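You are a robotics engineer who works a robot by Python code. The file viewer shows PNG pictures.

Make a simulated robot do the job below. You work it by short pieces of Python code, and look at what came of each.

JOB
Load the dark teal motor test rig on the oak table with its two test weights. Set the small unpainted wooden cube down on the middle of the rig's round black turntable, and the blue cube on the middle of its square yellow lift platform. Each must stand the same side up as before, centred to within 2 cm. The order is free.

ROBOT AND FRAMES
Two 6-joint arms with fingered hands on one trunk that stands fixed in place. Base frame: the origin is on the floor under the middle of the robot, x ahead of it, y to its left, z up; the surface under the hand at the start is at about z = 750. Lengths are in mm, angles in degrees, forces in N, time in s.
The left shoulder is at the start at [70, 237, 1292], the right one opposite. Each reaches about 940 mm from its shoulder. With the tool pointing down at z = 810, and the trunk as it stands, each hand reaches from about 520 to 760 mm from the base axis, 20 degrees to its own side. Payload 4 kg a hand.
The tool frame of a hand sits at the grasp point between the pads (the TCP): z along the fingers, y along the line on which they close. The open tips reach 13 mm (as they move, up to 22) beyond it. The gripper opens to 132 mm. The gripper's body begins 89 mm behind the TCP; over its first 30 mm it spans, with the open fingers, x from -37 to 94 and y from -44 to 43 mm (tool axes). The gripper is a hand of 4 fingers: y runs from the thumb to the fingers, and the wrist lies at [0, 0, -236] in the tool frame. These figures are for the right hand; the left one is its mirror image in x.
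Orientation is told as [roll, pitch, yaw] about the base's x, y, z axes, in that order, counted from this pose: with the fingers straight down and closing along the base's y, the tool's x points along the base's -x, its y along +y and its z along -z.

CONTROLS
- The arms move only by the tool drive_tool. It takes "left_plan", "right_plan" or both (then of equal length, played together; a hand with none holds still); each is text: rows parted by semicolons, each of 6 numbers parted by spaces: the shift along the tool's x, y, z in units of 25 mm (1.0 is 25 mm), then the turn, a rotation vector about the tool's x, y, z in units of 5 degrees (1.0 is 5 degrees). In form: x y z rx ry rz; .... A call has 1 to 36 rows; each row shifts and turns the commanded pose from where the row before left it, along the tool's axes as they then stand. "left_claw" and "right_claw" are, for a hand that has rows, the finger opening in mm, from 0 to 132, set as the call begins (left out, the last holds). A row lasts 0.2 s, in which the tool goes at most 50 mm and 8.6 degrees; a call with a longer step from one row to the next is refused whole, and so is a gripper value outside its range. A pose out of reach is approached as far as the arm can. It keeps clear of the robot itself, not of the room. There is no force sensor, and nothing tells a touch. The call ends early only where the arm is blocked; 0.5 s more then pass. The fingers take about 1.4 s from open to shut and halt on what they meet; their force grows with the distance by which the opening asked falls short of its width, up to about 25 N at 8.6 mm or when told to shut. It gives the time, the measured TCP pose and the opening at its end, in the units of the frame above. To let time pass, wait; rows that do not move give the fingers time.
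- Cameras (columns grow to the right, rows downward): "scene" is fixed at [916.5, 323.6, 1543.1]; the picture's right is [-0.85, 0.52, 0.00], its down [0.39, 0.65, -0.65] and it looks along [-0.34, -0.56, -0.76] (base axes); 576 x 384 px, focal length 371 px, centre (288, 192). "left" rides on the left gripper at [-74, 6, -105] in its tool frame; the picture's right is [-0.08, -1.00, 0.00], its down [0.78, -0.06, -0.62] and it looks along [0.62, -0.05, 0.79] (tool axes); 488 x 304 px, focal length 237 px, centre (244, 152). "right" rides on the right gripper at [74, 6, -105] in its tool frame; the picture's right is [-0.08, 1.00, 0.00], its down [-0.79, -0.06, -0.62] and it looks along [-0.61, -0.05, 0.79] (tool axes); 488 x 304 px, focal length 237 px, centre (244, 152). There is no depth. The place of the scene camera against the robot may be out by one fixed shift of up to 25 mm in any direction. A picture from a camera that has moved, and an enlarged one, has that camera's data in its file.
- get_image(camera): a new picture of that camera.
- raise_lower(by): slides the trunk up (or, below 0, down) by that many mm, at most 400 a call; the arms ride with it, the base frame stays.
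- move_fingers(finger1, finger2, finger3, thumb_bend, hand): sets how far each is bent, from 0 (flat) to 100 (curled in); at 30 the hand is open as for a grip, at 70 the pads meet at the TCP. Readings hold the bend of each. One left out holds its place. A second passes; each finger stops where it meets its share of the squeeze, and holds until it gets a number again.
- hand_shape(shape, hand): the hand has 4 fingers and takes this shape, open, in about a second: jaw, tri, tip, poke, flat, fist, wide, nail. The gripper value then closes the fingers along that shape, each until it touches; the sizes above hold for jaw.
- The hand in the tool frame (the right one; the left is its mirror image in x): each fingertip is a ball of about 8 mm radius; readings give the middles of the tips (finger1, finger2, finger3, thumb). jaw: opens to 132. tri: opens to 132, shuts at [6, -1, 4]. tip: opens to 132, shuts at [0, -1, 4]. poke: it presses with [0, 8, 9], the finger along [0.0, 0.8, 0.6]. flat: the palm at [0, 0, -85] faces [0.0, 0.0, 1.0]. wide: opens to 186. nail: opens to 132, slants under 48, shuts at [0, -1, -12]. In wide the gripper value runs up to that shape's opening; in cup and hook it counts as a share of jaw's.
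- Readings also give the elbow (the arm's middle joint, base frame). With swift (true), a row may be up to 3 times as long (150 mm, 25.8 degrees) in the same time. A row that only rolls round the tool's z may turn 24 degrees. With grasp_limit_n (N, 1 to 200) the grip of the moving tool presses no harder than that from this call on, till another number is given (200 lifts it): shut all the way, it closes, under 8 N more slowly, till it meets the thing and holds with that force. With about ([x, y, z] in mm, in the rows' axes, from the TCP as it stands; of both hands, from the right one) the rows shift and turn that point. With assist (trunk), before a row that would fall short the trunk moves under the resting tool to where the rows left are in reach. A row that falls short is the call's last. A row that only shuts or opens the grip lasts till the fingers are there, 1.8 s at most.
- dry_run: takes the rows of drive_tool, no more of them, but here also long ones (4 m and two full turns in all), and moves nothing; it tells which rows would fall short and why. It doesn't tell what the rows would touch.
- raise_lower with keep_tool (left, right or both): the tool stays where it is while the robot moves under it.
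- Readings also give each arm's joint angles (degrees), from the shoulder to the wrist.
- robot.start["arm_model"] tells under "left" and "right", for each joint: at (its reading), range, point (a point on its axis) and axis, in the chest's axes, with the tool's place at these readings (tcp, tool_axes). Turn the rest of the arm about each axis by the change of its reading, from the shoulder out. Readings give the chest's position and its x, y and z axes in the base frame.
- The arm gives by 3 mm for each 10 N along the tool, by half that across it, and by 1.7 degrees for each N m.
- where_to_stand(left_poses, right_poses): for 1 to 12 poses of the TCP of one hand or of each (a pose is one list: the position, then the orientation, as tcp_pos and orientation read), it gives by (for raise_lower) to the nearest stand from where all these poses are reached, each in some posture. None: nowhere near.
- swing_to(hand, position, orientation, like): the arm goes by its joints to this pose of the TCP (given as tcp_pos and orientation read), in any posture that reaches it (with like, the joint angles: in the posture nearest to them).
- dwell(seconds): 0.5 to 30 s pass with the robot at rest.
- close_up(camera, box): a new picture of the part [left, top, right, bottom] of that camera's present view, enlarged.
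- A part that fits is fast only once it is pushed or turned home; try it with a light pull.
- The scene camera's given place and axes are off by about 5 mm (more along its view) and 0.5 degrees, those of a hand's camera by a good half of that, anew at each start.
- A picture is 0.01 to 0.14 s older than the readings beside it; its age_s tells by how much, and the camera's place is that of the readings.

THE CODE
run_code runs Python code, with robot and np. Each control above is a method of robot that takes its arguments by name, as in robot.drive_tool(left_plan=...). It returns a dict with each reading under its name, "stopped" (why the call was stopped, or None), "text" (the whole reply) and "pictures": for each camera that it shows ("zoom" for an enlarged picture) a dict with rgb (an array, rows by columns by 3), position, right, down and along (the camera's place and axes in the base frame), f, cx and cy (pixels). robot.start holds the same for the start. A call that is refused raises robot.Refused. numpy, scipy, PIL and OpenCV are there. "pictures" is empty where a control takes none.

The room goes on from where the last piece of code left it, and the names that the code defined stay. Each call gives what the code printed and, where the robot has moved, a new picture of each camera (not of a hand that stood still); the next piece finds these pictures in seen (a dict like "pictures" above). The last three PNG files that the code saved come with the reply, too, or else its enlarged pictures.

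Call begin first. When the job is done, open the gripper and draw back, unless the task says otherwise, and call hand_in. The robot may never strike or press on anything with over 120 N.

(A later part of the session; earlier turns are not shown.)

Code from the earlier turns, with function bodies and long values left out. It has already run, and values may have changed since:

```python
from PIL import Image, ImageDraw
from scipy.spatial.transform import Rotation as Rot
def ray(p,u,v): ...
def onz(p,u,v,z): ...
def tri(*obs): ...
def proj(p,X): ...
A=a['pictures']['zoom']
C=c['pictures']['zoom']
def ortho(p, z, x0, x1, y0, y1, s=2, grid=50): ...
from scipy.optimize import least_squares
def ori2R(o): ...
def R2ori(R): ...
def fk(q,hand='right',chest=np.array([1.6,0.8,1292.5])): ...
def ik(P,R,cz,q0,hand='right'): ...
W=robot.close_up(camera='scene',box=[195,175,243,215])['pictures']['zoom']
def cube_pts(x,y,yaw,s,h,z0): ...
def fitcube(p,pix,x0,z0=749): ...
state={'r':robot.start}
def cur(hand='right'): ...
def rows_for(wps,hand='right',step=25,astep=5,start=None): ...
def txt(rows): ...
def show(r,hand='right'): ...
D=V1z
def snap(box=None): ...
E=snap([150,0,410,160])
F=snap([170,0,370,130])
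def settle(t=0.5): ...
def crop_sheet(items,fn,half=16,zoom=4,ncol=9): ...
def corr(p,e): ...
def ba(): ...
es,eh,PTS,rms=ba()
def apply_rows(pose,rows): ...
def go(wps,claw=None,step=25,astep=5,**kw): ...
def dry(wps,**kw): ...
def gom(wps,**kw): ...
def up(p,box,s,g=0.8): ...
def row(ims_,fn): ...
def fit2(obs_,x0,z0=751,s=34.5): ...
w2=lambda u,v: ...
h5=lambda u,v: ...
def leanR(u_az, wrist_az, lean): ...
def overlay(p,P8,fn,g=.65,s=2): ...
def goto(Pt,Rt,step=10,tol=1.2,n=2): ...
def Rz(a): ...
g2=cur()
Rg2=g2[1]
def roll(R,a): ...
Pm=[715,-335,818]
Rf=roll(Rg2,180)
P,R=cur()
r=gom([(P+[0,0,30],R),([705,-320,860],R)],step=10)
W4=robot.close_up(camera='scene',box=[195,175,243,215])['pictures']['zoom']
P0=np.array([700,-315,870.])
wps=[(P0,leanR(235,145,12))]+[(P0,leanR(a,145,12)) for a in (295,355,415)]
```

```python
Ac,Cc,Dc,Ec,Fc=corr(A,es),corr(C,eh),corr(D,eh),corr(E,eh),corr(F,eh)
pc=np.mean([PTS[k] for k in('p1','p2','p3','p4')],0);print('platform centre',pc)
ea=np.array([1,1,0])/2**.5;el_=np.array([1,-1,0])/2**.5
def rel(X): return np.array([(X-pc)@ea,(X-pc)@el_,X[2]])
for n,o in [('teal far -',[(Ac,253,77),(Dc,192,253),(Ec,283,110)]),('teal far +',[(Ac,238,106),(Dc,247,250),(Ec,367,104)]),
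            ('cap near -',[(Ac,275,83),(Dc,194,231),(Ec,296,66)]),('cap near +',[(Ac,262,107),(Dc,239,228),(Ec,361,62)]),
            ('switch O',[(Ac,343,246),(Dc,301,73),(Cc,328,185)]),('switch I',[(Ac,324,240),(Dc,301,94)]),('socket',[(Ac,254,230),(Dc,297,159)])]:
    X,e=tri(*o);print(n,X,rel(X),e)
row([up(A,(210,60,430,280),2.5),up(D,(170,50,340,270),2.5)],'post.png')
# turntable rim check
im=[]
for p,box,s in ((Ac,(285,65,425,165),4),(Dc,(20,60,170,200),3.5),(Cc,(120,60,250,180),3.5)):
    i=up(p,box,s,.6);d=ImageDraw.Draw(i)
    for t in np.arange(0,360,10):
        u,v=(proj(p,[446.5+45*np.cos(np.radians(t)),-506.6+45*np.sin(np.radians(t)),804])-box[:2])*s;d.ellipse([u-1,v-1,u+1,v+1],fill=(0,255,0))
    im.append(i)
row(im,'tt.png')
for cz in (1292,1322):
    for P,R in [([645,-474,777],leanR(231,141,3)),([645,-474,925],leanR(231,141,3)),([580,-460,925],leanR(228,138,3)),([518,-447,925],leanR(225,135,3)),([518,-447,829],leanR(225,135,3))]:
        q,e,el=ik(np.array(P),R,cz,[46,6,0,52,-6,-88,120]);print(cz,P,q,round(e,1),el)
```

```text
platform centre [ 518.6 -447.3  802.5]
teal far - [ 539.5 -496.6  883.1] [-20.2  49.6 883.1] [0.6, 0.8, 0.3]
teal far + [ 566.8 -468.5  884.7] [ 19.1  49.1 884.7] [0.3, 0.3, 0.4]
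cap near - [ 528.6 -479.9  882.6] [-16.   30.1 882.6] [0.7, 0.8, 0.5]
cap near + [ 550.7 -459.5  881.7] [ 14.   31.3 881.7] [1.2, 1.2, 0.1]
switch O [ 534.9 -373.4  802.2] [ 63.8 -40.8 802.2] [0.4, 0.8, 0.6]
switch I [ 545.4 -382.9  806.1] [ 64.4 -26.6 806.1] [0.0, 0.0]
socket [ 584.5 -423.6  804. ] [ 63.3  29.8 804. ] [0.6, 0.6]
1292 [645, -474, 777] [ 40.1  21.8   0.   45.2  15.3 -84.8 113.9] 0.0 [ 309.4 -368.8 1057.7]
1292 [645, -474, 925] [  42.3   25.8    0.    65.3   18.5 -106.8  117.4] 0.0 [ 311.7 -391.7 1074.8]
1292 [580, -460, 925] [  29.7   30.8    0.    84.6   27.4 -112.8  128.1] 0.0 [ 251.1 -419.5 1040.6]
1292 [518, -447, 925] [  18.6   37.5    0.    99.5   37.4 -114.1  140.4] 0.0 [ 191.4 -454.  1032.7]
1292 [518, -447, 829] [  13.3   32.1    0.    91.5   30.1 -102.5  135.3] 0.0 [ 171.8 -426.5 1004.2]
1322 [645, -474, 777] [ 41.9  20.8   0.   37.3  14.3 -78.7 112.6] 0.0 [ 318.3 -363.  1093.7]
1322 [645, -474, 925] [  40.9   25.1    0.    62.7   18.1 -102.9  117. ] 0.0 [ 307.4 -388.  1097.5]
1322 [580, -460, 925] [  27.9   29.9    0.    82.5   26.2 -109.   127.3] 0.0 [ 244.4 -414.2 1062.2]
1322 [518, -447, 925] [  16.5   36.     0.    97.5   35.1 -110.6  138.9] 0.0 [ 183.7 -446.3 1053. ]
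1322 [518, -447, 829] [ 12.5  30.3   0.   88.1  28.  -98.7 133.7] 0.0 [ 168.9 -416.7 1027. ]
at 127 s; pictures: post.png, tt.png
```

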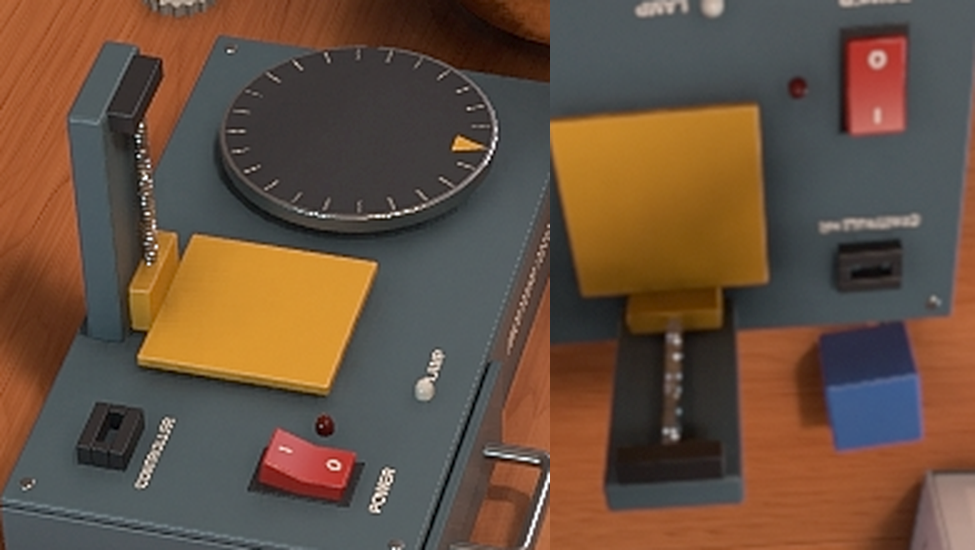

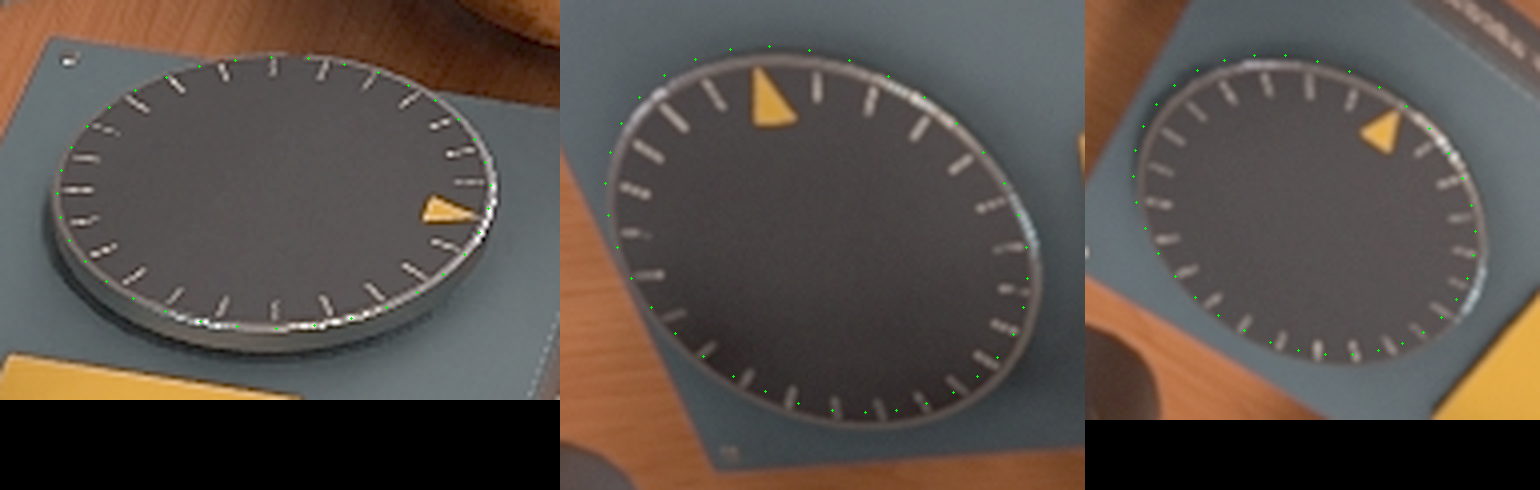

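```python
rim=[(Ac,285+u/4,65+v/4) for u,v in [(55,190),(275,56),(496,185),(275,327),(120,97),(430,92),(420,290),(120,293)]]
rim+=[(Dc,20+(u-560)/3.5,60+v/3.5) for u,v in [(612,200),(770,59),(1037,270),(870,427),(660,96),(925,103),(700,360)]]
rim+=[(Cc,120+(u-1085)/3.5,60+v/3.5) for u,v in [(1140,180),(1275,63),(1484,255),(1345,363),(1440,135),(1190,290)]]
f=least_squares(lambda v:[np.linalg.norm(onz(p,u,w,v[2])[:2]-v[:2])-v[3] for p,u,w in rim],[446,-506,804,45]);print('turntable',f.x,np.abs(f.fun).max());TT=f.x
Rb=leanR(231,141,3)
r=gom([([700,-345,880],leanR(231,141,10))],step=10)
r=robot.raise_lower(by=30,keep_tool='right');state['r']=r;show(r)
r=gom([([660,-420,915],Rb),([645,-473,915],Rb)],step=15)
r=robot.drive_tool(right_plan='0 0 0 0 0 0',right_claw=62);state['r']=r
N0=snap([170,0,330,110])
overlay(corr(N0,eh),cube_pts(645.3,-473.9,51,35,35,751),'ov.png')
state['cmd']=cur();dry([([645,-473.7,777],Rb)])
```

```text
turntable [ 448.2 -504.7  806.8   45.2] 2.5901660919976592
t 129.2 stopped None tcp [700.4, -347.1, 878.3] ori [0.0, 9.9, 141.1] w 55.4 q [42.4, 9.0, 0.0, 62.7, 1.4, -97.1, 123.6] elbow [332.7, -291.7, 1054.0] chest [1.4, -0.5, 1292.6]
t 130.3 stopped None tcp [700.2, -346.6, 879.2] ori [0.0, 9.9, 141.1] w 55.4 q [41.5, 8.7, 0.0, 59.2, 1.1, -92.6, 123.8] elbow [327.7, -291.7, 1075.2] chest [1.4, 0.4, 1322.5]
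t 132.8 stopped None tcp [645.0, -473.9, 917.7] ori [0.0, 3.1, 141.2] w 55.4 q [40.6, 24.7, 0.0, 62.1, 17.7, -101.9, 116.9] elbow [306.5, -386.1, 1093.0] chest [1.3, -0.0, 1322.5]
every row is in reach
right fingertips at the last pose, as now bent (base frame): [[598.0, -567.0, 786.0], [621.0, -504.0, 768.0], [562.0, -538.0, 785.0], [670.0, -442.0, 770.0]]
at 133 s; pictures: scene, right, left, ov.png
```

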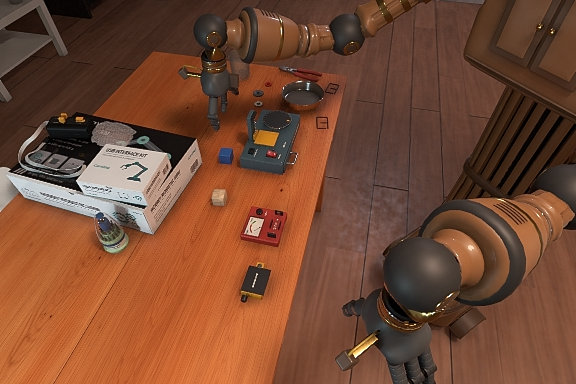

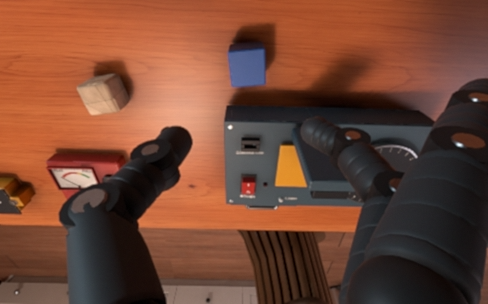

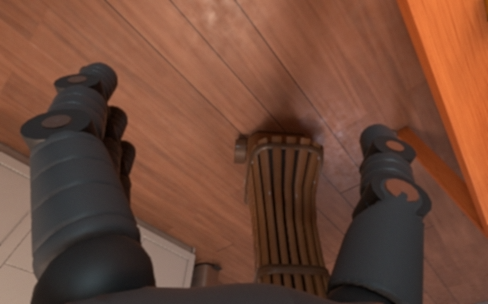

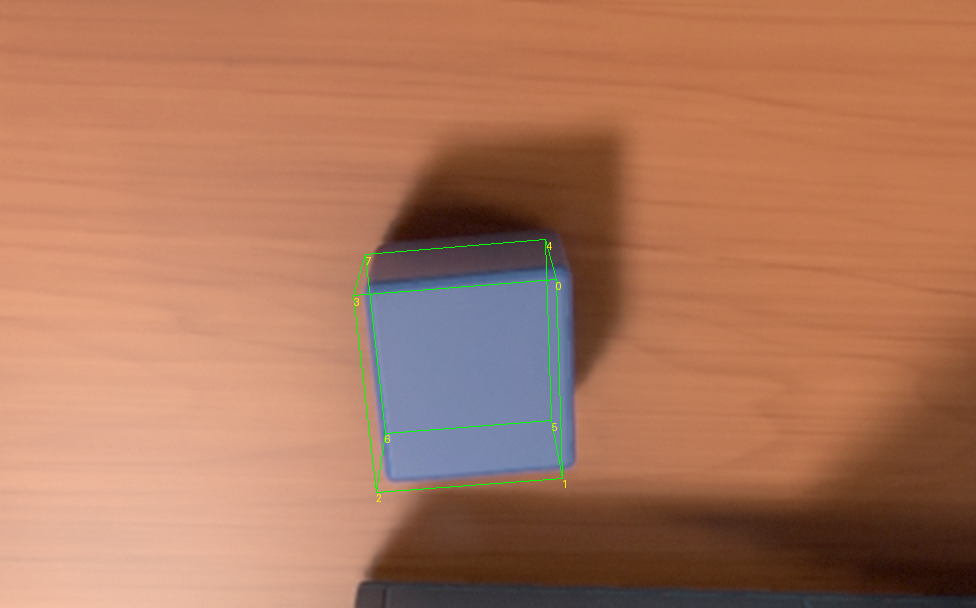

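```python
r=gom([([645.4,-475.2,860],Rb)],step=12)
r=gom([([645.4,-475.2,805],Rb)],step=8)
N1=snap([170,40,330,150])
overlay(corr(N1,eh),cube_pts(645.5,-475.3,51,35,35,751),'ov.png')
Sz=robot.close_up(camera='scene',box=[170,80,300,190])['pictures']['zoom'];up(Sz,(0,0,576,384),1.6).save('sz.png')
```

```text
t 134.8 stopped None tcp [644.8, -474.9, 857.9] ori [-0.1, 3.1, 140.9] w 61.1 q [39.6, 23.2, 0.0, 54.4, 16.4, -93.3, 115.6] elbow [302.8, -376.5, 1087.1] chest [1.4, 0.3, 1322.5]
t 136.7 stopped None tcp [646.0, -476.4, 804.3] ori [0.0, 2.9, 141.0] w 61.1 q [41.0, 21.7, 0.0, 43.3, 15.0, -83.9, 113.4] elbow [314.0, -366.2, 1092.8] chest [1.4, 0.2, 1322.5]
at 137 s; pictures: scene, right, ov.png, sz.png
```

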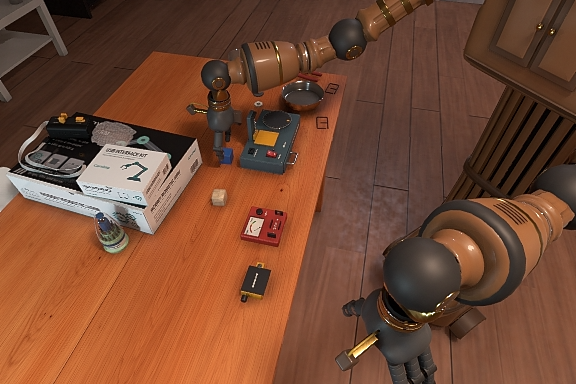

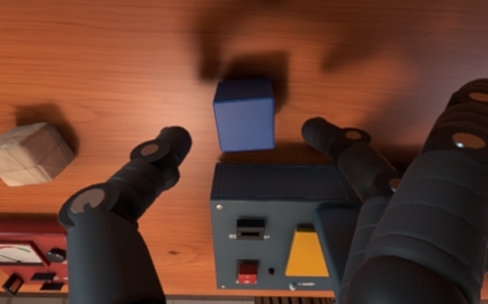

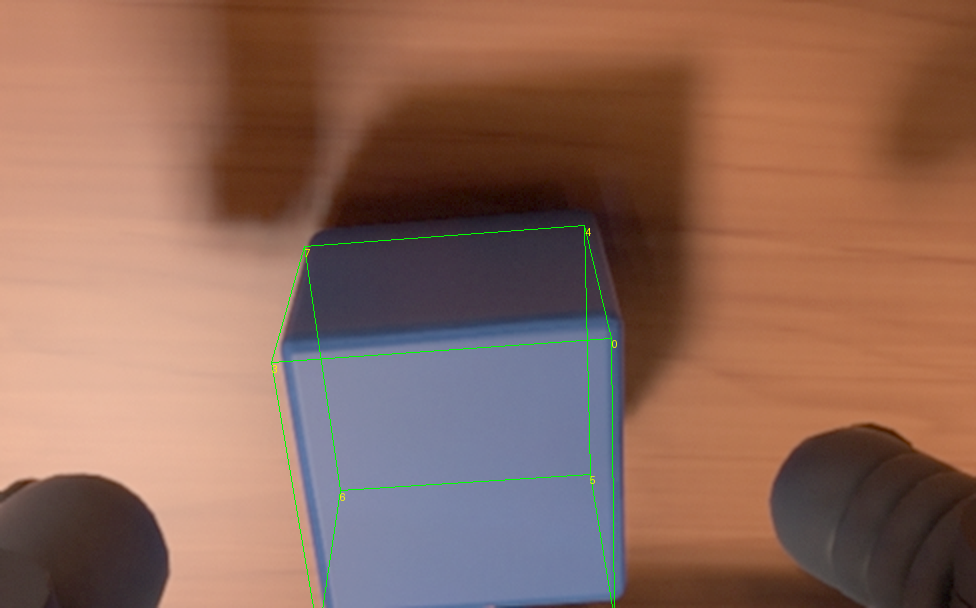

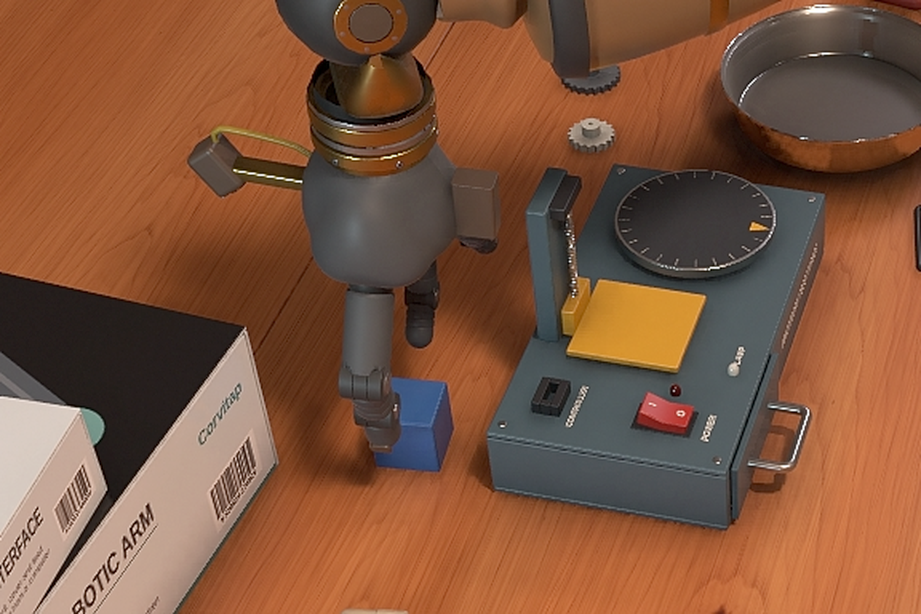

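```python
r=gom([([646,-476.6,777],Rb)],step=7)
r=robot.drive_tool(right_plan='0 0 0 0 0 0',right_claw=0,grasp_limit_n=7);state['r']=r;show(r)
r=settle(1);print(r['right_fingertips'],r['right_bend'])
O0=snap([160,70,340,190]);g3=cur()
P,R=cur()
r=gom([(P+[0,0,8],R)],step=4);print(r['right_fingertips'],r['right_bend'])
O1=snap([160,70,340,190])
r=settle(3);print(r['right_fingertips'],r['right_bend'])
O2=snap([160,70,340,190])
row([up(j,(0,0,j['rgb'].shape[1],j['rgb'].shape[0]),1,.6) for j in (O0,O1,O2)],'hold.png')
```

```text
t 137.8 stopped None tcp [647.3, -474.7, 776.9] ori [0.0, 2.9, 141.1] w 61.1 q [43.0, 20.6, 0.0, 35.7, 14.0, -78.2, 112.3] elbow [320.1, -364.6, 1101.3] chest [1.5, 0.3, 1322.5]
t 139.7 stopped None tcp [646.9, -475.0, 776.9] ori [0.0, 2.9, 141.0] w 31.6 q [42.9, 20.6, 0.0, 35.8, 14.0, -78.2, 112.3] elbow [317.2, -364.0, 1098.2] chest [1.3, 0.3, 1322.5]
t 140.7 stopped None tcp [646.9, -475.0, 776.9] ori [0.0, 2.9, 141.0] w 31.3 q [42.9, 20.6, 0.0, 35.8, 14.0, -78.2, 112.3] elbow [317.2, -364.0, 1098.2] chest [1.4, 0.3, 1322.5]
[[23.0, 84.8, 1.0], [-0.6, 23.2, 4.2], [-23.2, 81.3, 3.0], [0.0, -26.7, 2.9]] [18.0, 61.0, 23.0, 60.0]
t 141.7 stopped None tcp [647.3, -476.0, 785.0] ori [0.0, 3.0, 140.9] w 31.3 q [41.8, 21.0, 0.0, 39.0, 14.4, -80.3, 112.8] elbow [316.2, -365.8, 1095.0] chest [1.4, 0.3, 1322.5]
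[[23.0, 84.8, 1.0], [-0.6, 23.2, 4.2], [-23.2, 81.3, 3.0], [0.0, -26.7, 2.9]] [17.0, 61.0, 23.0, 60.0]
t 144.7 stopped None tcp [647.3, -475.9, 784.9] ori [0.0, 2.9, 141.0] w 31.3 q [41.8, 21.0, 0.0, 38.9, 14.4, -80.3, 112.8] elbow [319.0, -365.4, 1093.5] chest [1.4, 0.3, 1322.5]
[[22.9, 85.4, 1.1], [-0.6, 23.2, 4.2], [-23.2, 81.3, 3.0], [0.0, -26.7, 2.9]] [17.0, 61.0, 23.0, 60.0]
at 145 s; pictures: scene, right, hold.png
```

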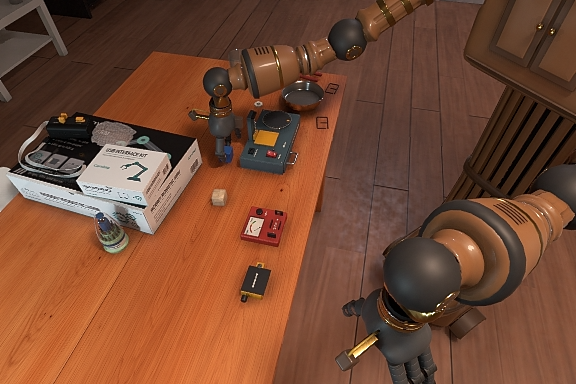

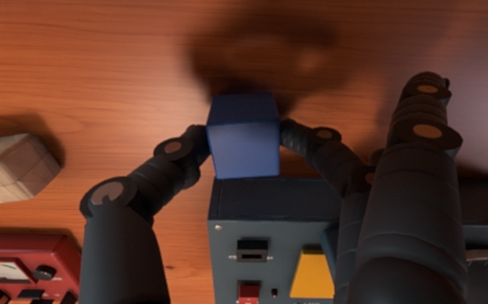

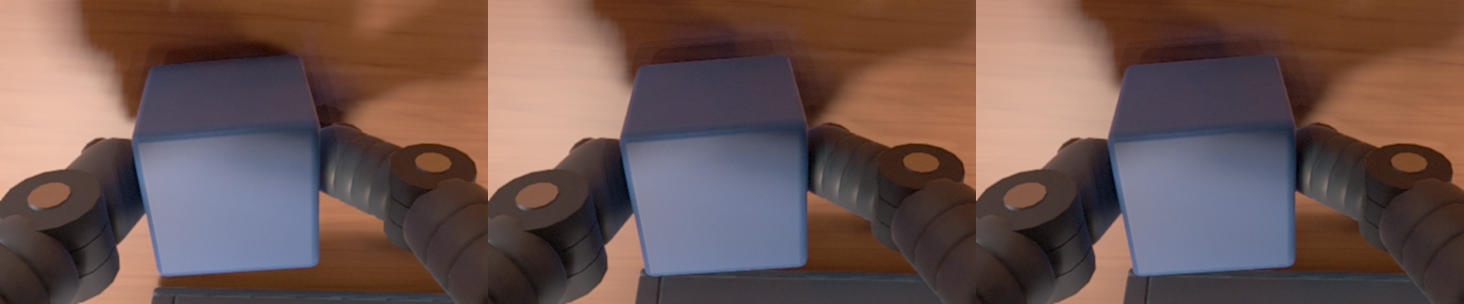

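```python
Rg3=g3[1];Rpl=Rz(-6)@Rg3
r=gom([([648,-477,850],Rg3)],step=6);print(r['right_fingertips'])
if r['right_grip_width']>29:
    r=gom([([648,-477,920],Rg3)],step=6);print(r['right_fingertips'])
if r['right_grip_width']>29:
    r=gom([([545,-430,920],Rpl),([518,-447,920],Rpl)],step=6);print(r['right_fingertips'])
settle()
Q0=snap([120,0,380,190])
overlay(corr(Q0,eh),cube_pts(pc[0],pc[1],45,62,0,802.5),'ov.png')
Sz=robot.close_up(camera='scene',box=[200,60,330,180])['pictures']['zoom'];up(Sz,(0,0,576,384),1.6).save('sz.png')
```

```text
t 147.3 stopped None tcp [646.3, -476.3, 850.0] ori [0.0, 2.9, 141.0] w 31.3 q [40.3, 22.9, 0.0, 51.9, 16.1, -91.6, 114.9] elbow [306.6, -376.3, 1089.1] chest [1.4, 0.2, 1322.5]
[[23.8, 86.9, 0.2], [-0.6, 23.2, 4.2], [-23.2, 81.3, 3.0], [0.0, -26.7, 2.9]]
t 150.1 stopped None tcp [646.4, -477.0, 917.3] ori [0.0, 3.0, 141.0] w 31.3 q [41.4, 24.9, 0.0, 60.9, 17.6, -101.7, 116.5] elbow [310.4, -387.2, 1100.3] chest [1.2, 0.2, 1322.5]
[[23.8, 86.9, 0.2], [-0.6, 23.2, 4.2], [-23.2, 81.3, 3.0], [0.0, -26.7, 2.9]]
t 155.5 stopped None tcp [519.5, -446.3, 923.1] ori [0.0, 2.5, 135.1] w 31.3 q [17.3, 35.3, 0.0, 96.5, 34.7, -111.0, 138.3] elbow [186.8, -443.2, 1050.2] chest [1.0, 0.2, 1322.5]
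[[23.8, 86.9, 0.2], [-0.6, 23.2, 4.2], [-23.0, 78.0, 3.8], [0.0, -26.7, 2.9]]
t 156.0 stopped None tcp [519.7, -446.4, 923.0] ori [0.1, 2.3, 135.1] w 31.3 q [17.3, 35.3, 0.0, 96.5, 34.6, -111.1, 138.2] elbow [186.8, -443.2, 1050.2] chest [1.2, 0.2, 1322.5]
at 156 s; pictures: scene, right, ov.png, sz.png
```

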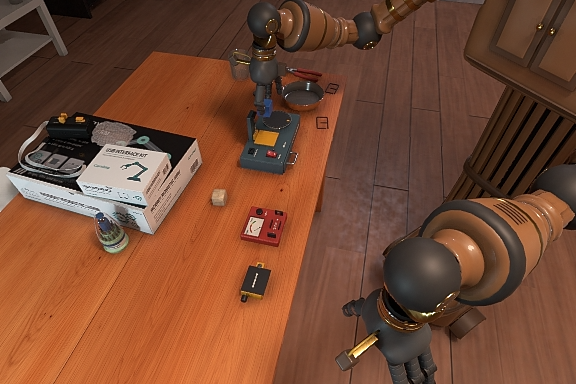

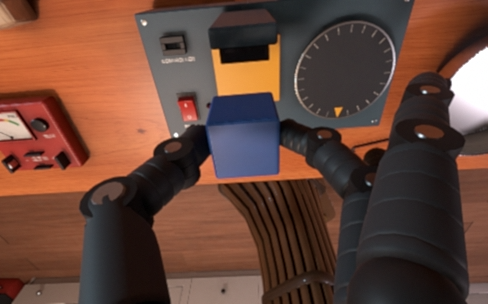

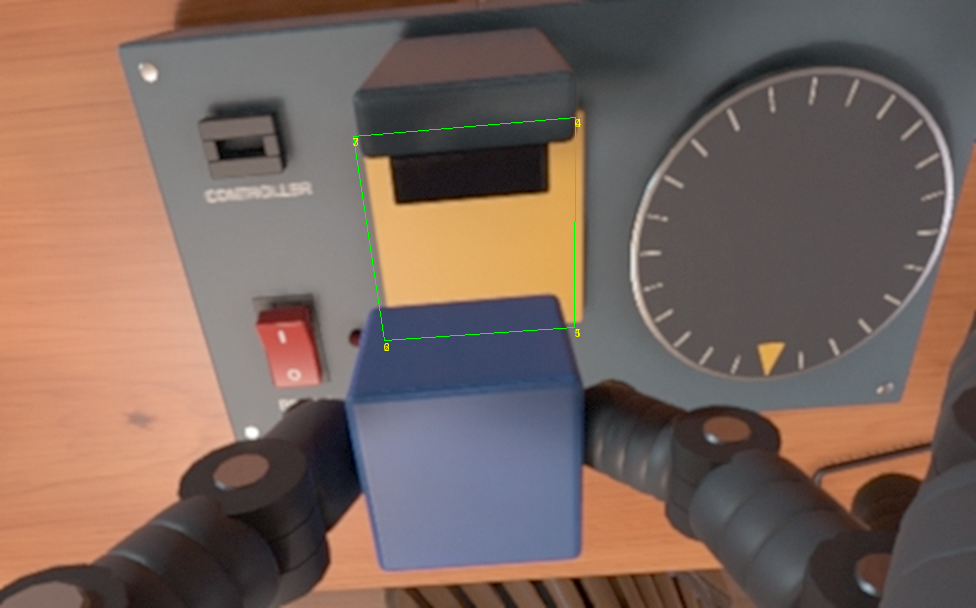

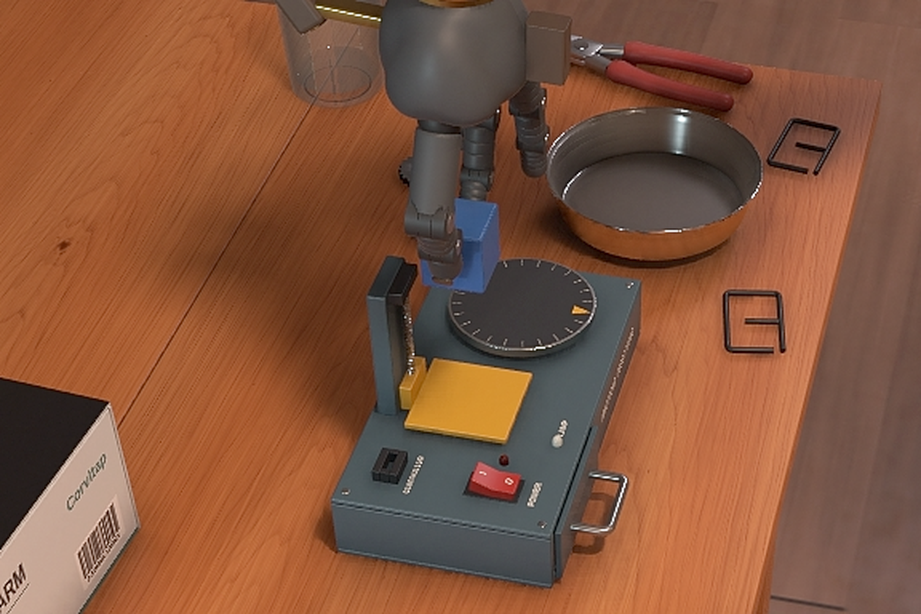

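```python
r=gom([([516,-448,875],Rpl)],step=6)
r=gom([([516.5,-448.8,840],Rpl)],step=5)
Q1=snap([150,40,350,180])
Sz=robot.close_up(camera='scene',box=[225,95,315,175])['pictures']['zoom'];
up(Sz,(0,0,576,384),1.6).save('sz.png');up(Q1,(0,0,488,304),1.6,.6).save('q.png')
```

```text
t 158.1 stopped None tcp [516.2, -447.4, 875.1] ori [0.0, 3.3, 135.0] w 31.3 q [13.4, 33.3, 0.0, 94.0, 31.4, -104.4, 136.6] elbow [169.3, -433.5, 1035.4] chest [1.5, 0.3, 1322.5]
t 159.9 stopped None tcp [514.9, -450.0, 840.8] ori [0.1, 2.8, 135.2] w 31.3 q [12.6, 31.4, 0.0, 89.6, 29.3, -100.3, 134.3] elbow [167.3, -422.9, 1028.6] chest [1.3, 0.2, 1322.5]
at 160 s; pictures: scene, right, sz.png, q.png
```

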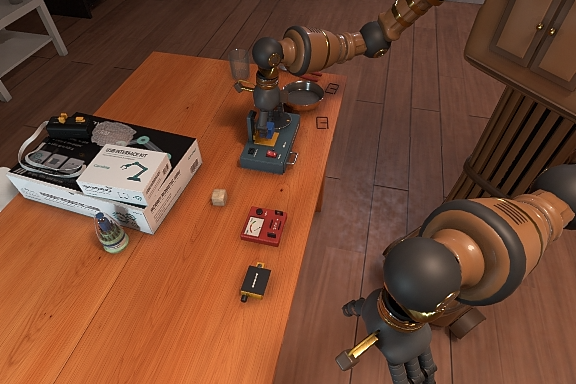

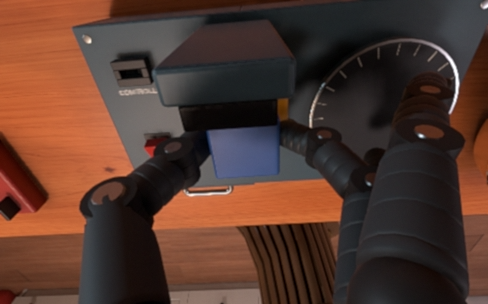

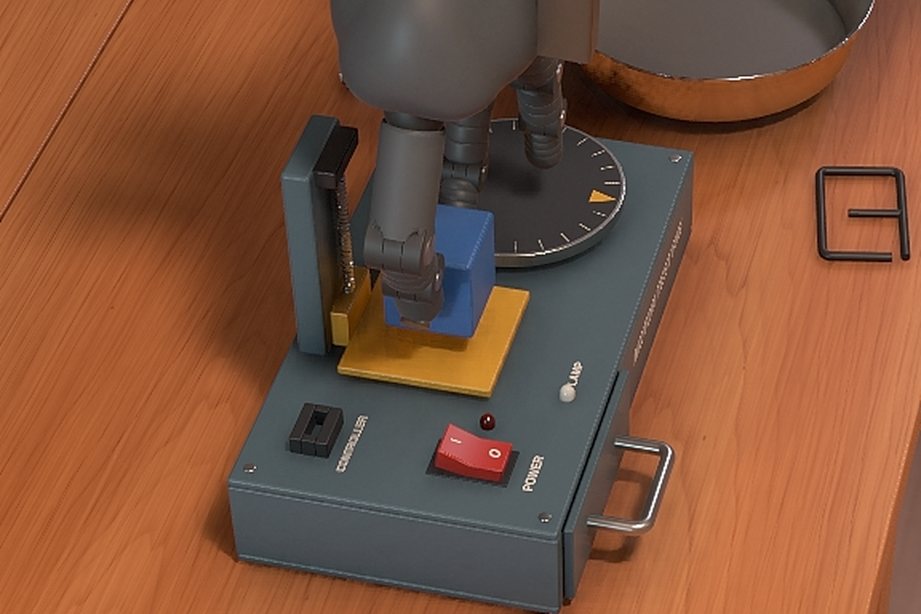

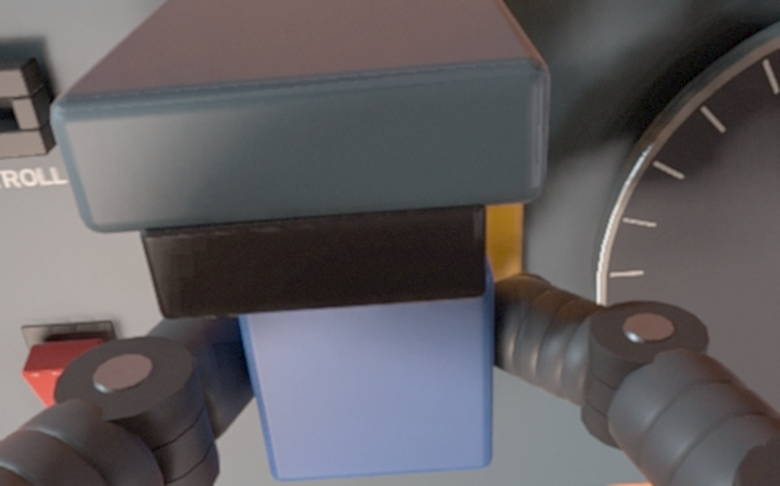

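```python
r=gom([([517,-449,832],Rpl)],step=3)
P,R=cur()
r=gom([([P[0],P[1],828.3],R)],step=2)
Q2=snap([160,70,340,190])
Sz=robot.close_up(camera='scene',box=[240,110,295,155])['pictures']['zoom']
P,R=cur();cb=P+R@np.array([0,-1.7,8.4]);print(cb)
overlay(corr(Sz,es),cube_pts(pc[0],pc[1],45,35,35,802.5),'ov.png',g=.8,s=1.6)
```

```text
t 161.0 stopped None tcp [518.3, -450.0, 830.9] ori [0.1, 3.3, 134.5] w 31.3 q [12.6, 30.5, 0.0, 88.4, 28.0, -98.8, 134.2] elbow [166.5, -416.9, 1026.1] chest [1.3, 0.2, 1322.5]
t 162.2 stopped None tcp [518.0, -449.5, 830.6] ori [0.1, 3.3, 134.5] w 31.4 q [12.8, 30.3, 0.0, 87.9, 27.7, -98.5, 134.0] elbow [168.3, -419.0, 1025.0] chest [1.0, 0.5, 1322.6]
[ 519.5 -448.7  822.2]
at 162 s; pictures: scene, right, ov.png
```

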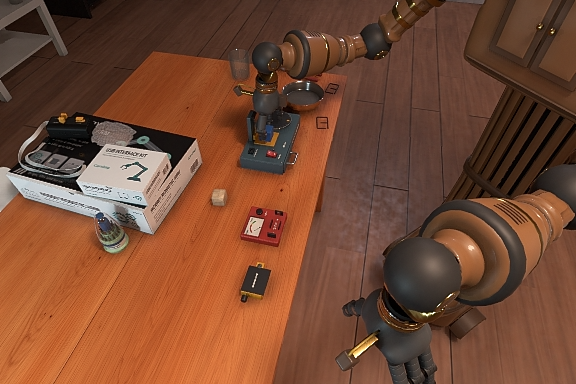

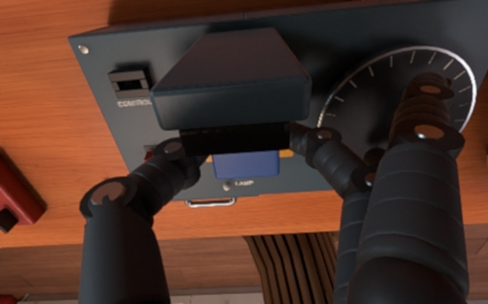

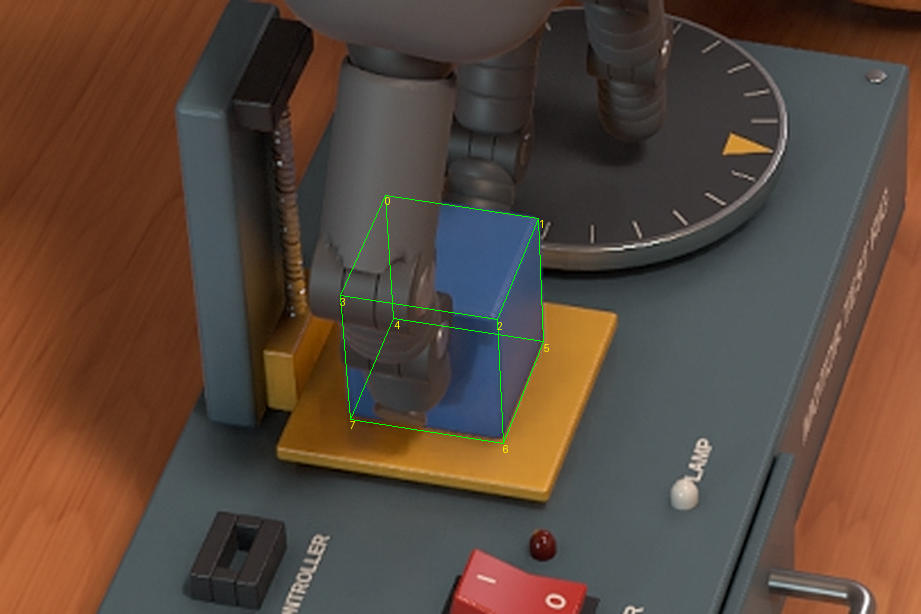

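```python
r=robot.drive_tool(right_plan='0 0 0 0 0 0',right_claw=56);state['r']=r;show(r);print(r['right_fingertips'])
P,R=cur()
r=gom([([P[0]-1,P[1]+1,865],R)],step=6)
r=gom([([P[0]-1,P[1]+1,920],R)],step=10)
Q3=snap([120,0,380,190])
Sz=robot.close_up(camera='scene',box=[240,110,295,155])['pictures']['zoom']
overlay(corr(Sz,es),cube_pts(pc[0],pc[1],45,35,35,802.5),'ov.png',g=.8,s=1.6)
for cz in (1292,1322):
    for P,R in [([730,-336,776],leanR(235,145,12)),([730,-336,776],leanR(235,145,15)),([720,-336,880],leanR(235,145,12)),([620,-380,900],leanR(230,140,12)),([540,-400,900],leanR(225,135,12)),([470,-440,890],leanR(225,135,12)),([448,-505,880],leanR(225,135,12)),([448,-505,833],leanR(225,135,12))]:
        q,e,el=ik(np.array(P),R,cz,[46,6,0,52,-6,-88,120]);print(cz,P,q,round(e,1),el)
```

```text
t 163.6 stopped None tcp [518.8, -447.9, 827.5] ori [0.1, 3.3, 134.5] w 55.0 q [12.7, 30.3, 0.0, 87.8, 27.7, -98.4, 134.0] elbow [169.1, -419.3, 1028.0] chest [1.3, 0.3, 1322.5]
[[22.5, 102.3, -12.8], [0.3, 36.1, 4.8], [-23.3, 101.3, -12.4], [0.3, -37.3, 4.2]]
t 165.4 stopped None tcp [516.7, -447.7, 863.7] ori [0.0, 3.3, 134.5] w 55.4 q [13.4, 32.5, 0.0, 92.5, 30.3, -103.2, 136.3] elbow [169.8, -430.9, 1037.0] chest [1.3, 0.3, 1322.5]
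t 167.0 stopped None tcp [519.5, -448.2, 921.8] ori [0.0, 3.1, 134.6] w 55.4 q [16.6, 35.4, 0.0, 97.1, 34.2, -110.2, 139.0] elbow [183.8, -447.0, 1051.7] chest [1.4, 0.3, 1322.5]
1292 [730, -336, 776] [ 47.5   6.3   0.   36.2  -1.9 -73.5 121.1] 0.0 [ 354.9 -275.4 1074.5]
1292 [730, -336, 776] [ 44.2   5.9   0.   41.7  -3.7 -73.3 122. ] 0.0 [ 342.3 -272.6 1058.6]
1292 [720, -336, 880] [ 44.2   7.4   0.   59.5  -0.7 -93.6 120.2] 0.0 [ 341.5 -282.  1059.4]
1292 [620, -380, 900] [  28.6   16.3    0.    87.9    8.  -107.1  126.4] 0.0 [ 263.4 -336.2 1005.2]
1292 [540, -400, 900] [  16.5   25.     0.   103.9   17.5 -111.2  137.4] 0.0 [ 193.4 -387.3  989.7]
1292 [470, -440, 890] [   2.2   42.5    0.   113.5   34.8 -103.2  148.5] 0.0 [ 112.7 -477.8 1029.3]
1292 [448, -505, 880] [ -7.6  60.1   0.  110.1  48.8 -87.1 152.4] 0.0 [  78.7 -546.6 1111.2]
1292 [448, -505, 833] [ -7.5  52.2   0.  105.6  41.5 -85.7 147.5] 0.0 [  73.7 -519.1 1070.4]
1322 [730, -336, 776] [ 51.3   6.1   0.   23.9  -2.5 -65.  121.5] 0.0 [ 368.9 -273.6 1123.7]
1322 [730, -336, 776] [ 46.5   5.6   0.   32.3  -4.2 -66.2 122.6] 0.0 [ 351.7 -271.  1099.7]
1322 [720, -336, 880] [ 43.5   7.2   0.   55.8  -0.9 -89.1 120.5] 0.0 [ 338.6 -280.6 1085.8]
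1322 [620, -380, 900] [  26.9   15.7    0.    85.4    7.5 -102.9  126.3] 0.0 [ 255.3 -332.6 1028.7]
1322 [540, -400, 900] [  14.5   23.8    0.   101.5   15.9 -107.   136.6] 0.0 [ 183.6 -380.4 1012.6]
1322 [470, -440, 890] [   0.6   39.5    0.   110.8   31.2 -100.1  146.3] 0.0 [ 105.6 -464.  1046.3]
1322 [448, -505, 880] [ -7.5  54.9   0.  107.3  44.  -86.4 149.2] 0.0 [  75.3 -529.2 1114. ]
1322 [448, -505, 833] [ -7.2  47.7   0.  102.2  37.5 -84.  144.4] 0.0 [  71.9 -501.1 1079.2]
at 167 s; pictures: scene, right, ov.png
```

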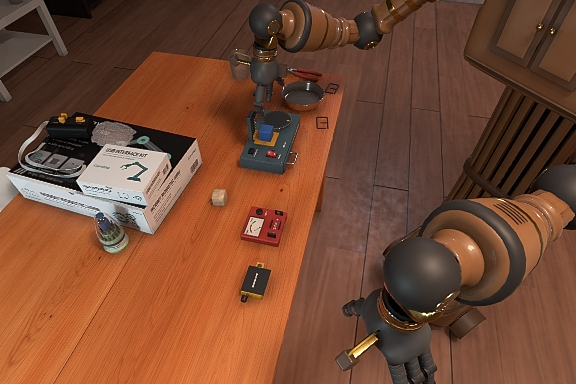

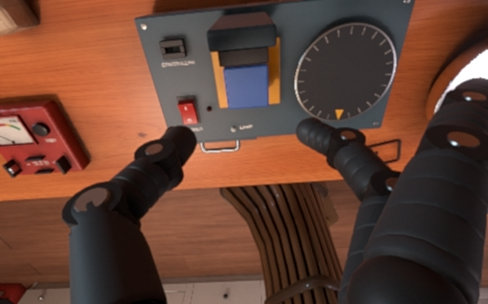

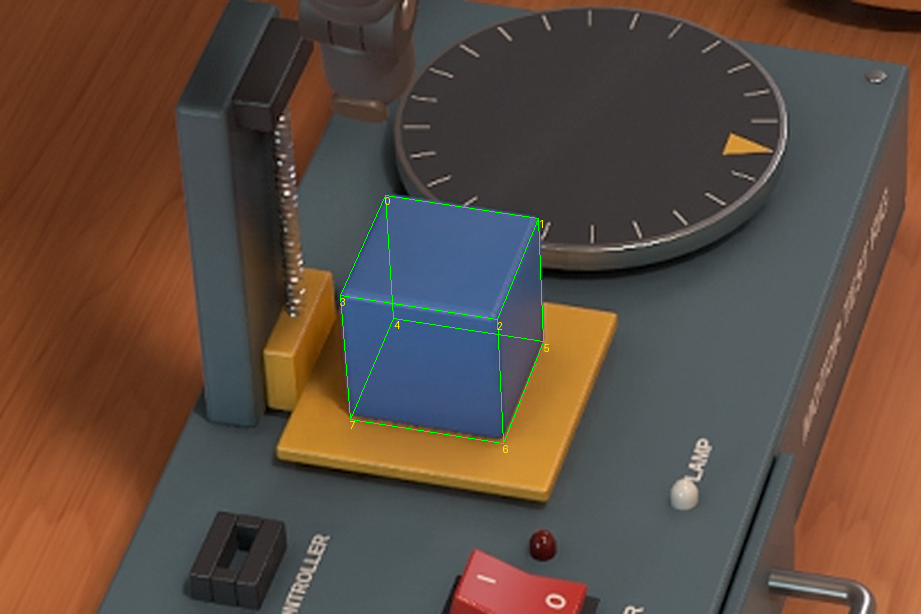

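```python
Rw2=leanR(235,145,12)
r=gom([([600,-395,925],leanR(230,140,8)),([700,-335,900],Rw2)],step=15)
r=robot.raise_lower(by=-30,keep_tool='right');state['r']=r;show(r)
r=robot.drive_tool(right_plan='0 0 0 0 0 0',right_claw=62);state['r']=r
r=gom([([726,-333,815],Rw2)],step=10)
S1=snap([170,30,330,140])
W5=robot.close_up(camera='scene',box=[195,175,243,215])['pictures']['zoom']
overlay(corr(S1,eh),cube_pts(730.5,-336,55,34.5,34.5,751),'ov.png')
overlay(corr(W4,es),cube_pts(730.5,-336,55,34.5,34.5,751),'ov2.png',s=1.5)
```

```text
t 170.5 stopped None tcp [698.7, -332.7, 899.3] ori [0.1, 11.9, 144.9] w 55.4 q [40.1, 7.3, 0.0, 65.2, -0.5, -95.4, 120.8] elbow [323.9, -283.7, 1069.2] chest [1.3, 0.2, 1322.5]
t 171.6 stopped None tcp [698.3, -333.1, 900.8] ori [0.1, 11.9, 144.9] w 55.4 q [41.2, 7.6, 0.0, 68.1, -0.4, -99.5, 120.5] elbow [327.6, -284.2, 1047.0] chest [-1.5, 0.4, 1292.3]
t 174.5 stopped None tcp [727.6, -332.7, 814.3] ori [0.0, 12.2, 145.4] w 60.6 q [45.0, 6.3, 0.0, 47.4, -1.9, -82.0, 120.6] elbow [344.1, -277.0, 1064.2] chest [-1.5, 0.5, 1292.3]
at 174 s; pictures: scene, right, left, ov.png, ov2.png
```

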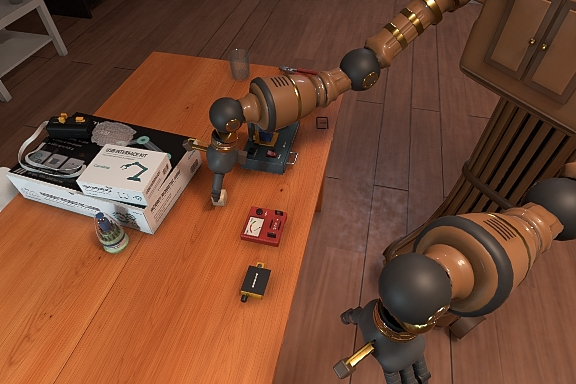

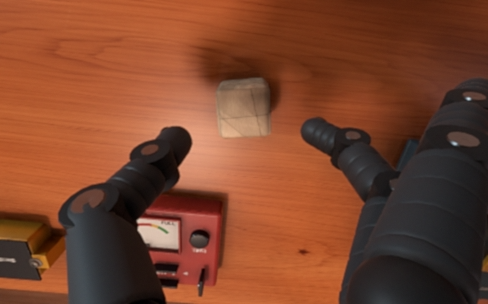

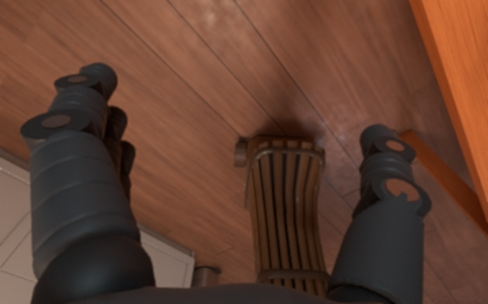

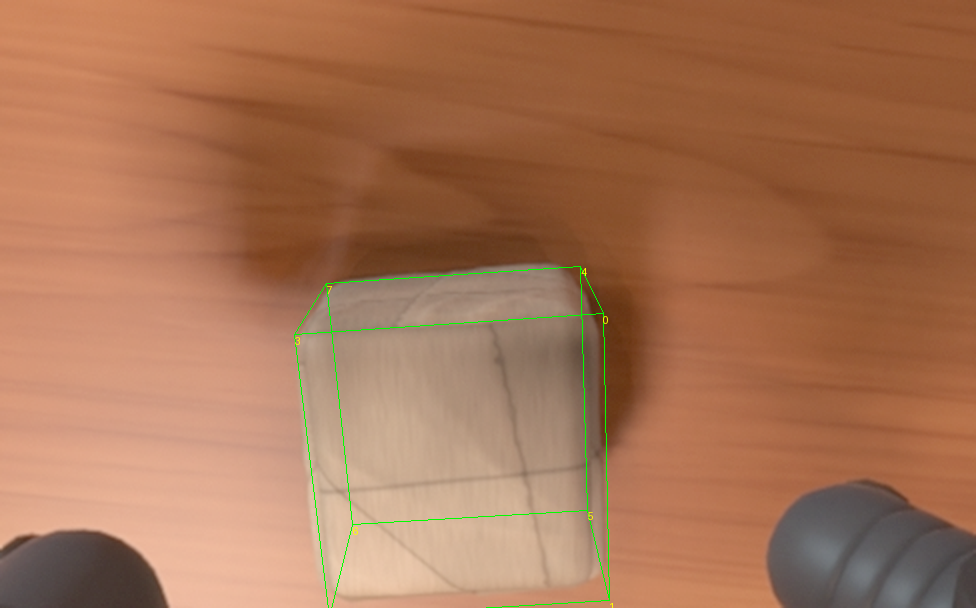

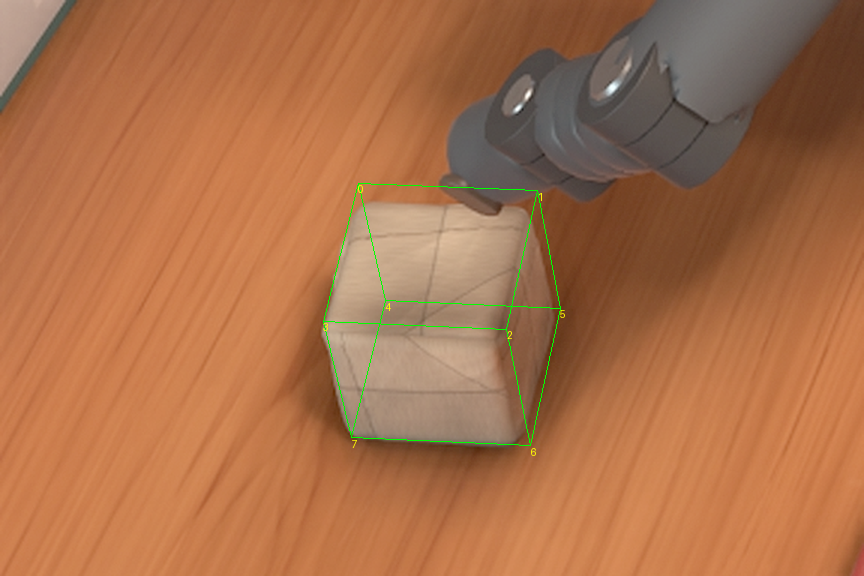

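```python
r=gom([([730,-335,790],Rw2)],step=8)
r=gom([([730.5,-335.2,776],Rw2)],step=5)
r=robot.drive_tool(right_plan='0 0 0 0 0 0',right_claw=0,grasp_limit_n=7);state['r']=r;show(r)
r=settle(1);print(r['right_fingertips'],r['right_bend'])
T0=snap([160,70,340,190]);g4=cur()
P,R=cur()
r=gom([(P+[0,0,8],R)],step=4);print(r['right_fingertips'],r['right_bend'])
T1=snap([160,70,340,190])
r=settle(3);print(r['right_fingertips'],r['right_bend'])
T2=snap([160,70,340,190])
row([up(j,(0,0,j['rgb'].shape[1],j['rgb'].shape[0]),1,.6) for j in (T0,T1,T2)],'hold.png')
Rg4=g4[1];Rt4=Rz(-10)@Rg4
state['cmd']=cur()
dry([([728,-335,830],Rg4),([680,-335,880],Rg4),([560,-360,885],Rt4),([465,-400,880],Rt4),([447,-505,880],Rt4),([447,-505,832],Rt4)])
```

```text
t 175.7 stopped None tcp [728.5, -335.9, 789.0] ori [0.2, 12.0, 145.0] w 60.6 q [46.6, 6.3, 0.0, 40.1, -2.1, -76.5, 121.2] elbow [349.4, -276.3, 1069.1] chest [-1.1, 0.4, 1292.3]
t 176.7 stopped None tcp [730.7, -334.6, 777.9] ori [-0.2, 12.2, 144.8] w 60.6 q [48.0, 6.2, 0.0, 35.6, -1.9, -73.2, 121.3] elbow [355.2, -275.2, 1075.9] chest [-1.2, 0.5, 1292.3]
t 178.6 stopped None tcp [730.5, -334.6, 777.8] ori [-0.2, 12.2, 144.8] w 31.7 q [47.9, 6.2, 0.0, 35.6, -1.9, -73.2, 121.3] elbow [353.0, -275.4, 1079.0] chest [-1.2, 0.4, 1292.3]
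t 179.6 stopped None tcp [730.5, -334.6, 777.8] ori [-0.2, 12.2, 144.8] w 31.5 q [47.9, 6.2, 0.0, 35.6, -1.9, -73.2, 121.3] elbow [353.0, -275.4, 1079.0] chest [-1.2, 0.4, 1292.3]
[[23.2, 82.1, 2.2], [-0.5, 22.9, 5.1], [-22.7, 77.7, 3.3], [-0.4, -26.0, 3.0]] [22.0, 61.0, 26.0, 60.0]
t 180.5 stopped None tcp [730.6, -334.2, 784.6] ori [-0.2, 12.2, 144.8] w 31.5 q [47.2, 6.2, 0.0, 38.0, -1.8, -74.9, 121.3] elbow [356.4, -273.3, 1074.4] chest [-1.1, 0.5, 1292.3]
[[23.2, 82.1, 2.2], [-0.5, 22.9, 5.1], [-23.1, 77.7, 4.3], [-0.4, -26.0, 3.0]] [22.0, 61.0, 26.0, 60.0]
t 183.5 stopped None tcp [730.9, -334.3, 784.9] ori [-0.2, 12.2, 144.8] w 31.5 q [47.3, 6.2, 0.0, 37.9, -1.8, -74.9, 121.3] elbow [351.5, -275.9, 1071.1] chest [-1.2, 0.4, 1292.3]
[[23.2, 82.1, 2.2], [-0.5, 22.9, 5.1], [-23.1, 77.7, 4.3], [-0.4, -26.0, 3.0]] [22.0, 61.0, 26.0, 60.0]
every row is in reach
right fingertips at the last pose, as now bent (base frame): [[405.0, -580.0, 836.0], [431.0, -523.0, 828.0], [376.0, -545.0, 824.0], [465.0, -489.0, 830.0]]
at 183 s; pictures: scene, right, hold.png
```

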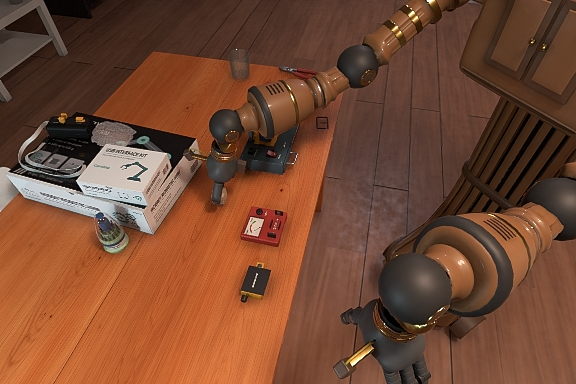

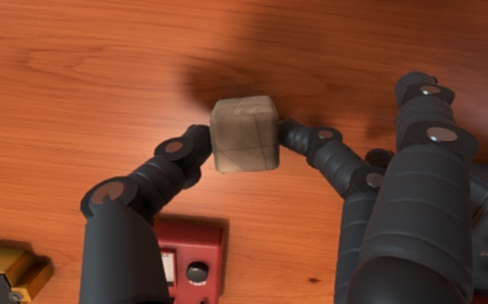

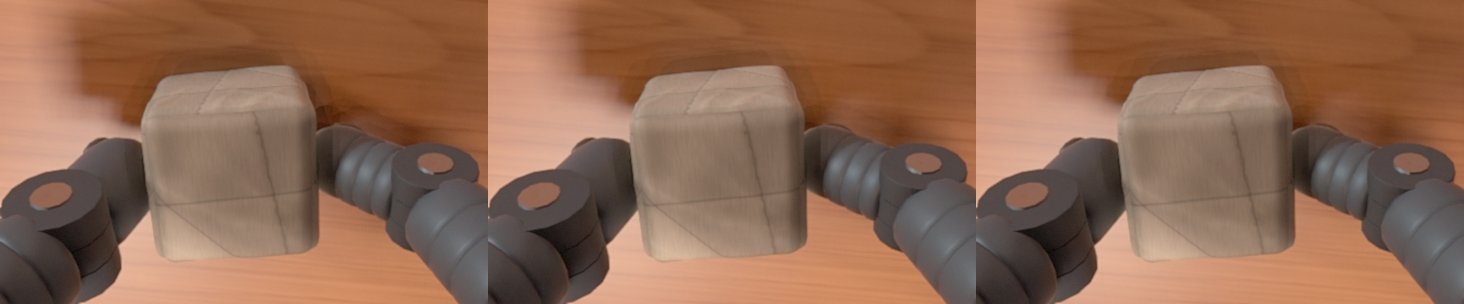

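```python
ok=lambda r:r['right_grip_width']>29 and r['stopped'] is None
r=gom([([730,-334,830],Rg4),([680,-335,885],Rg4)],step=6);print(r['right_fingertips'])
if ok(r): r=gom([([560,-365,888],Rt4)],step=6);print(r['right_fingertips'])
if ok(r): r=gom([([465,-455,885],Rt4),([446.7,-504.5,880],Rt4)],step=6);print(r['right_fingertips'])
U0=snap([120,0,380,190])
im=up(U0,(0,0,488,304),2,.65);d=ImageDraw.Draw(im)
for t in np.arange(0,360,10):
    u,v=proj(corr(U0,eh),[TT[0]+TT[3]*np.cos(np.radians(t)),TT[1]+TT[3]*np.sin(np.radians(t)),TT[2]])*2;d.ellipse([u-1,v-1,u+1,v+1],fill=(0,255,0))
im.save('ov.png')
Sz=robot.close_up(camera='scene',box=[220,60,330,170])['pictures']['zoom'];up(Sz,(0,0,576,384),1.6).save('sz.png')
```

```text
t 187.9 stopped None tcp [680.7, -335.9, 884.9] ori [-0.3, 11.7, 144.8] w 31.5 q [37.2, 8.6, 0.0, 72.6, 1.2, -99.8, 120.9] elbow [309.1, -291.0, 1031.6] chest [-1.4, 0.3, 1292.3]
[[23.2, 82.1, 2.2], [-0.5, 22.9, 5.1], [-23.1, 77.7, 4.3], [-0.4, -26.0, 3.0]]
t 192.7 stopped None tcp [559.6, -366.2, 888.2] ori [-0.2, 12.4, 134.7] w 31.5 q [18.7, 16.8, 0.0, 101.0, 8.5, -110.6, 134.8] elbow [207.3, -342.0, 977.5] chest [-1.2, 0.4, 1292.3]
[[23.2, 82.1, 2.2], [-0.5, 22.9, 5.1], [-23.1, 77.7, 4.3], [-0.4, -26.0, 3.0]]
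t 199.3 stopped None tcp [446.0, -503.8, 879.1] ori [-0.2, 12.3, 134.6] w 31.5 q [-7.8, 59.9, 0.0, 110.7, 48.2, -87.0, 153.2] elbow [77.6, -548.0, 1109.4] chest [-1.5, 0.2, 1292.3]
[[23.2, 82.1, 2.2], [-0.5, 22.9, 5.1], [-23.1, 77.7, 4.3], [-0.4, -26.0, 3.0]]
at 199 s; pictures: scene, right, ov.png, sz.png
```

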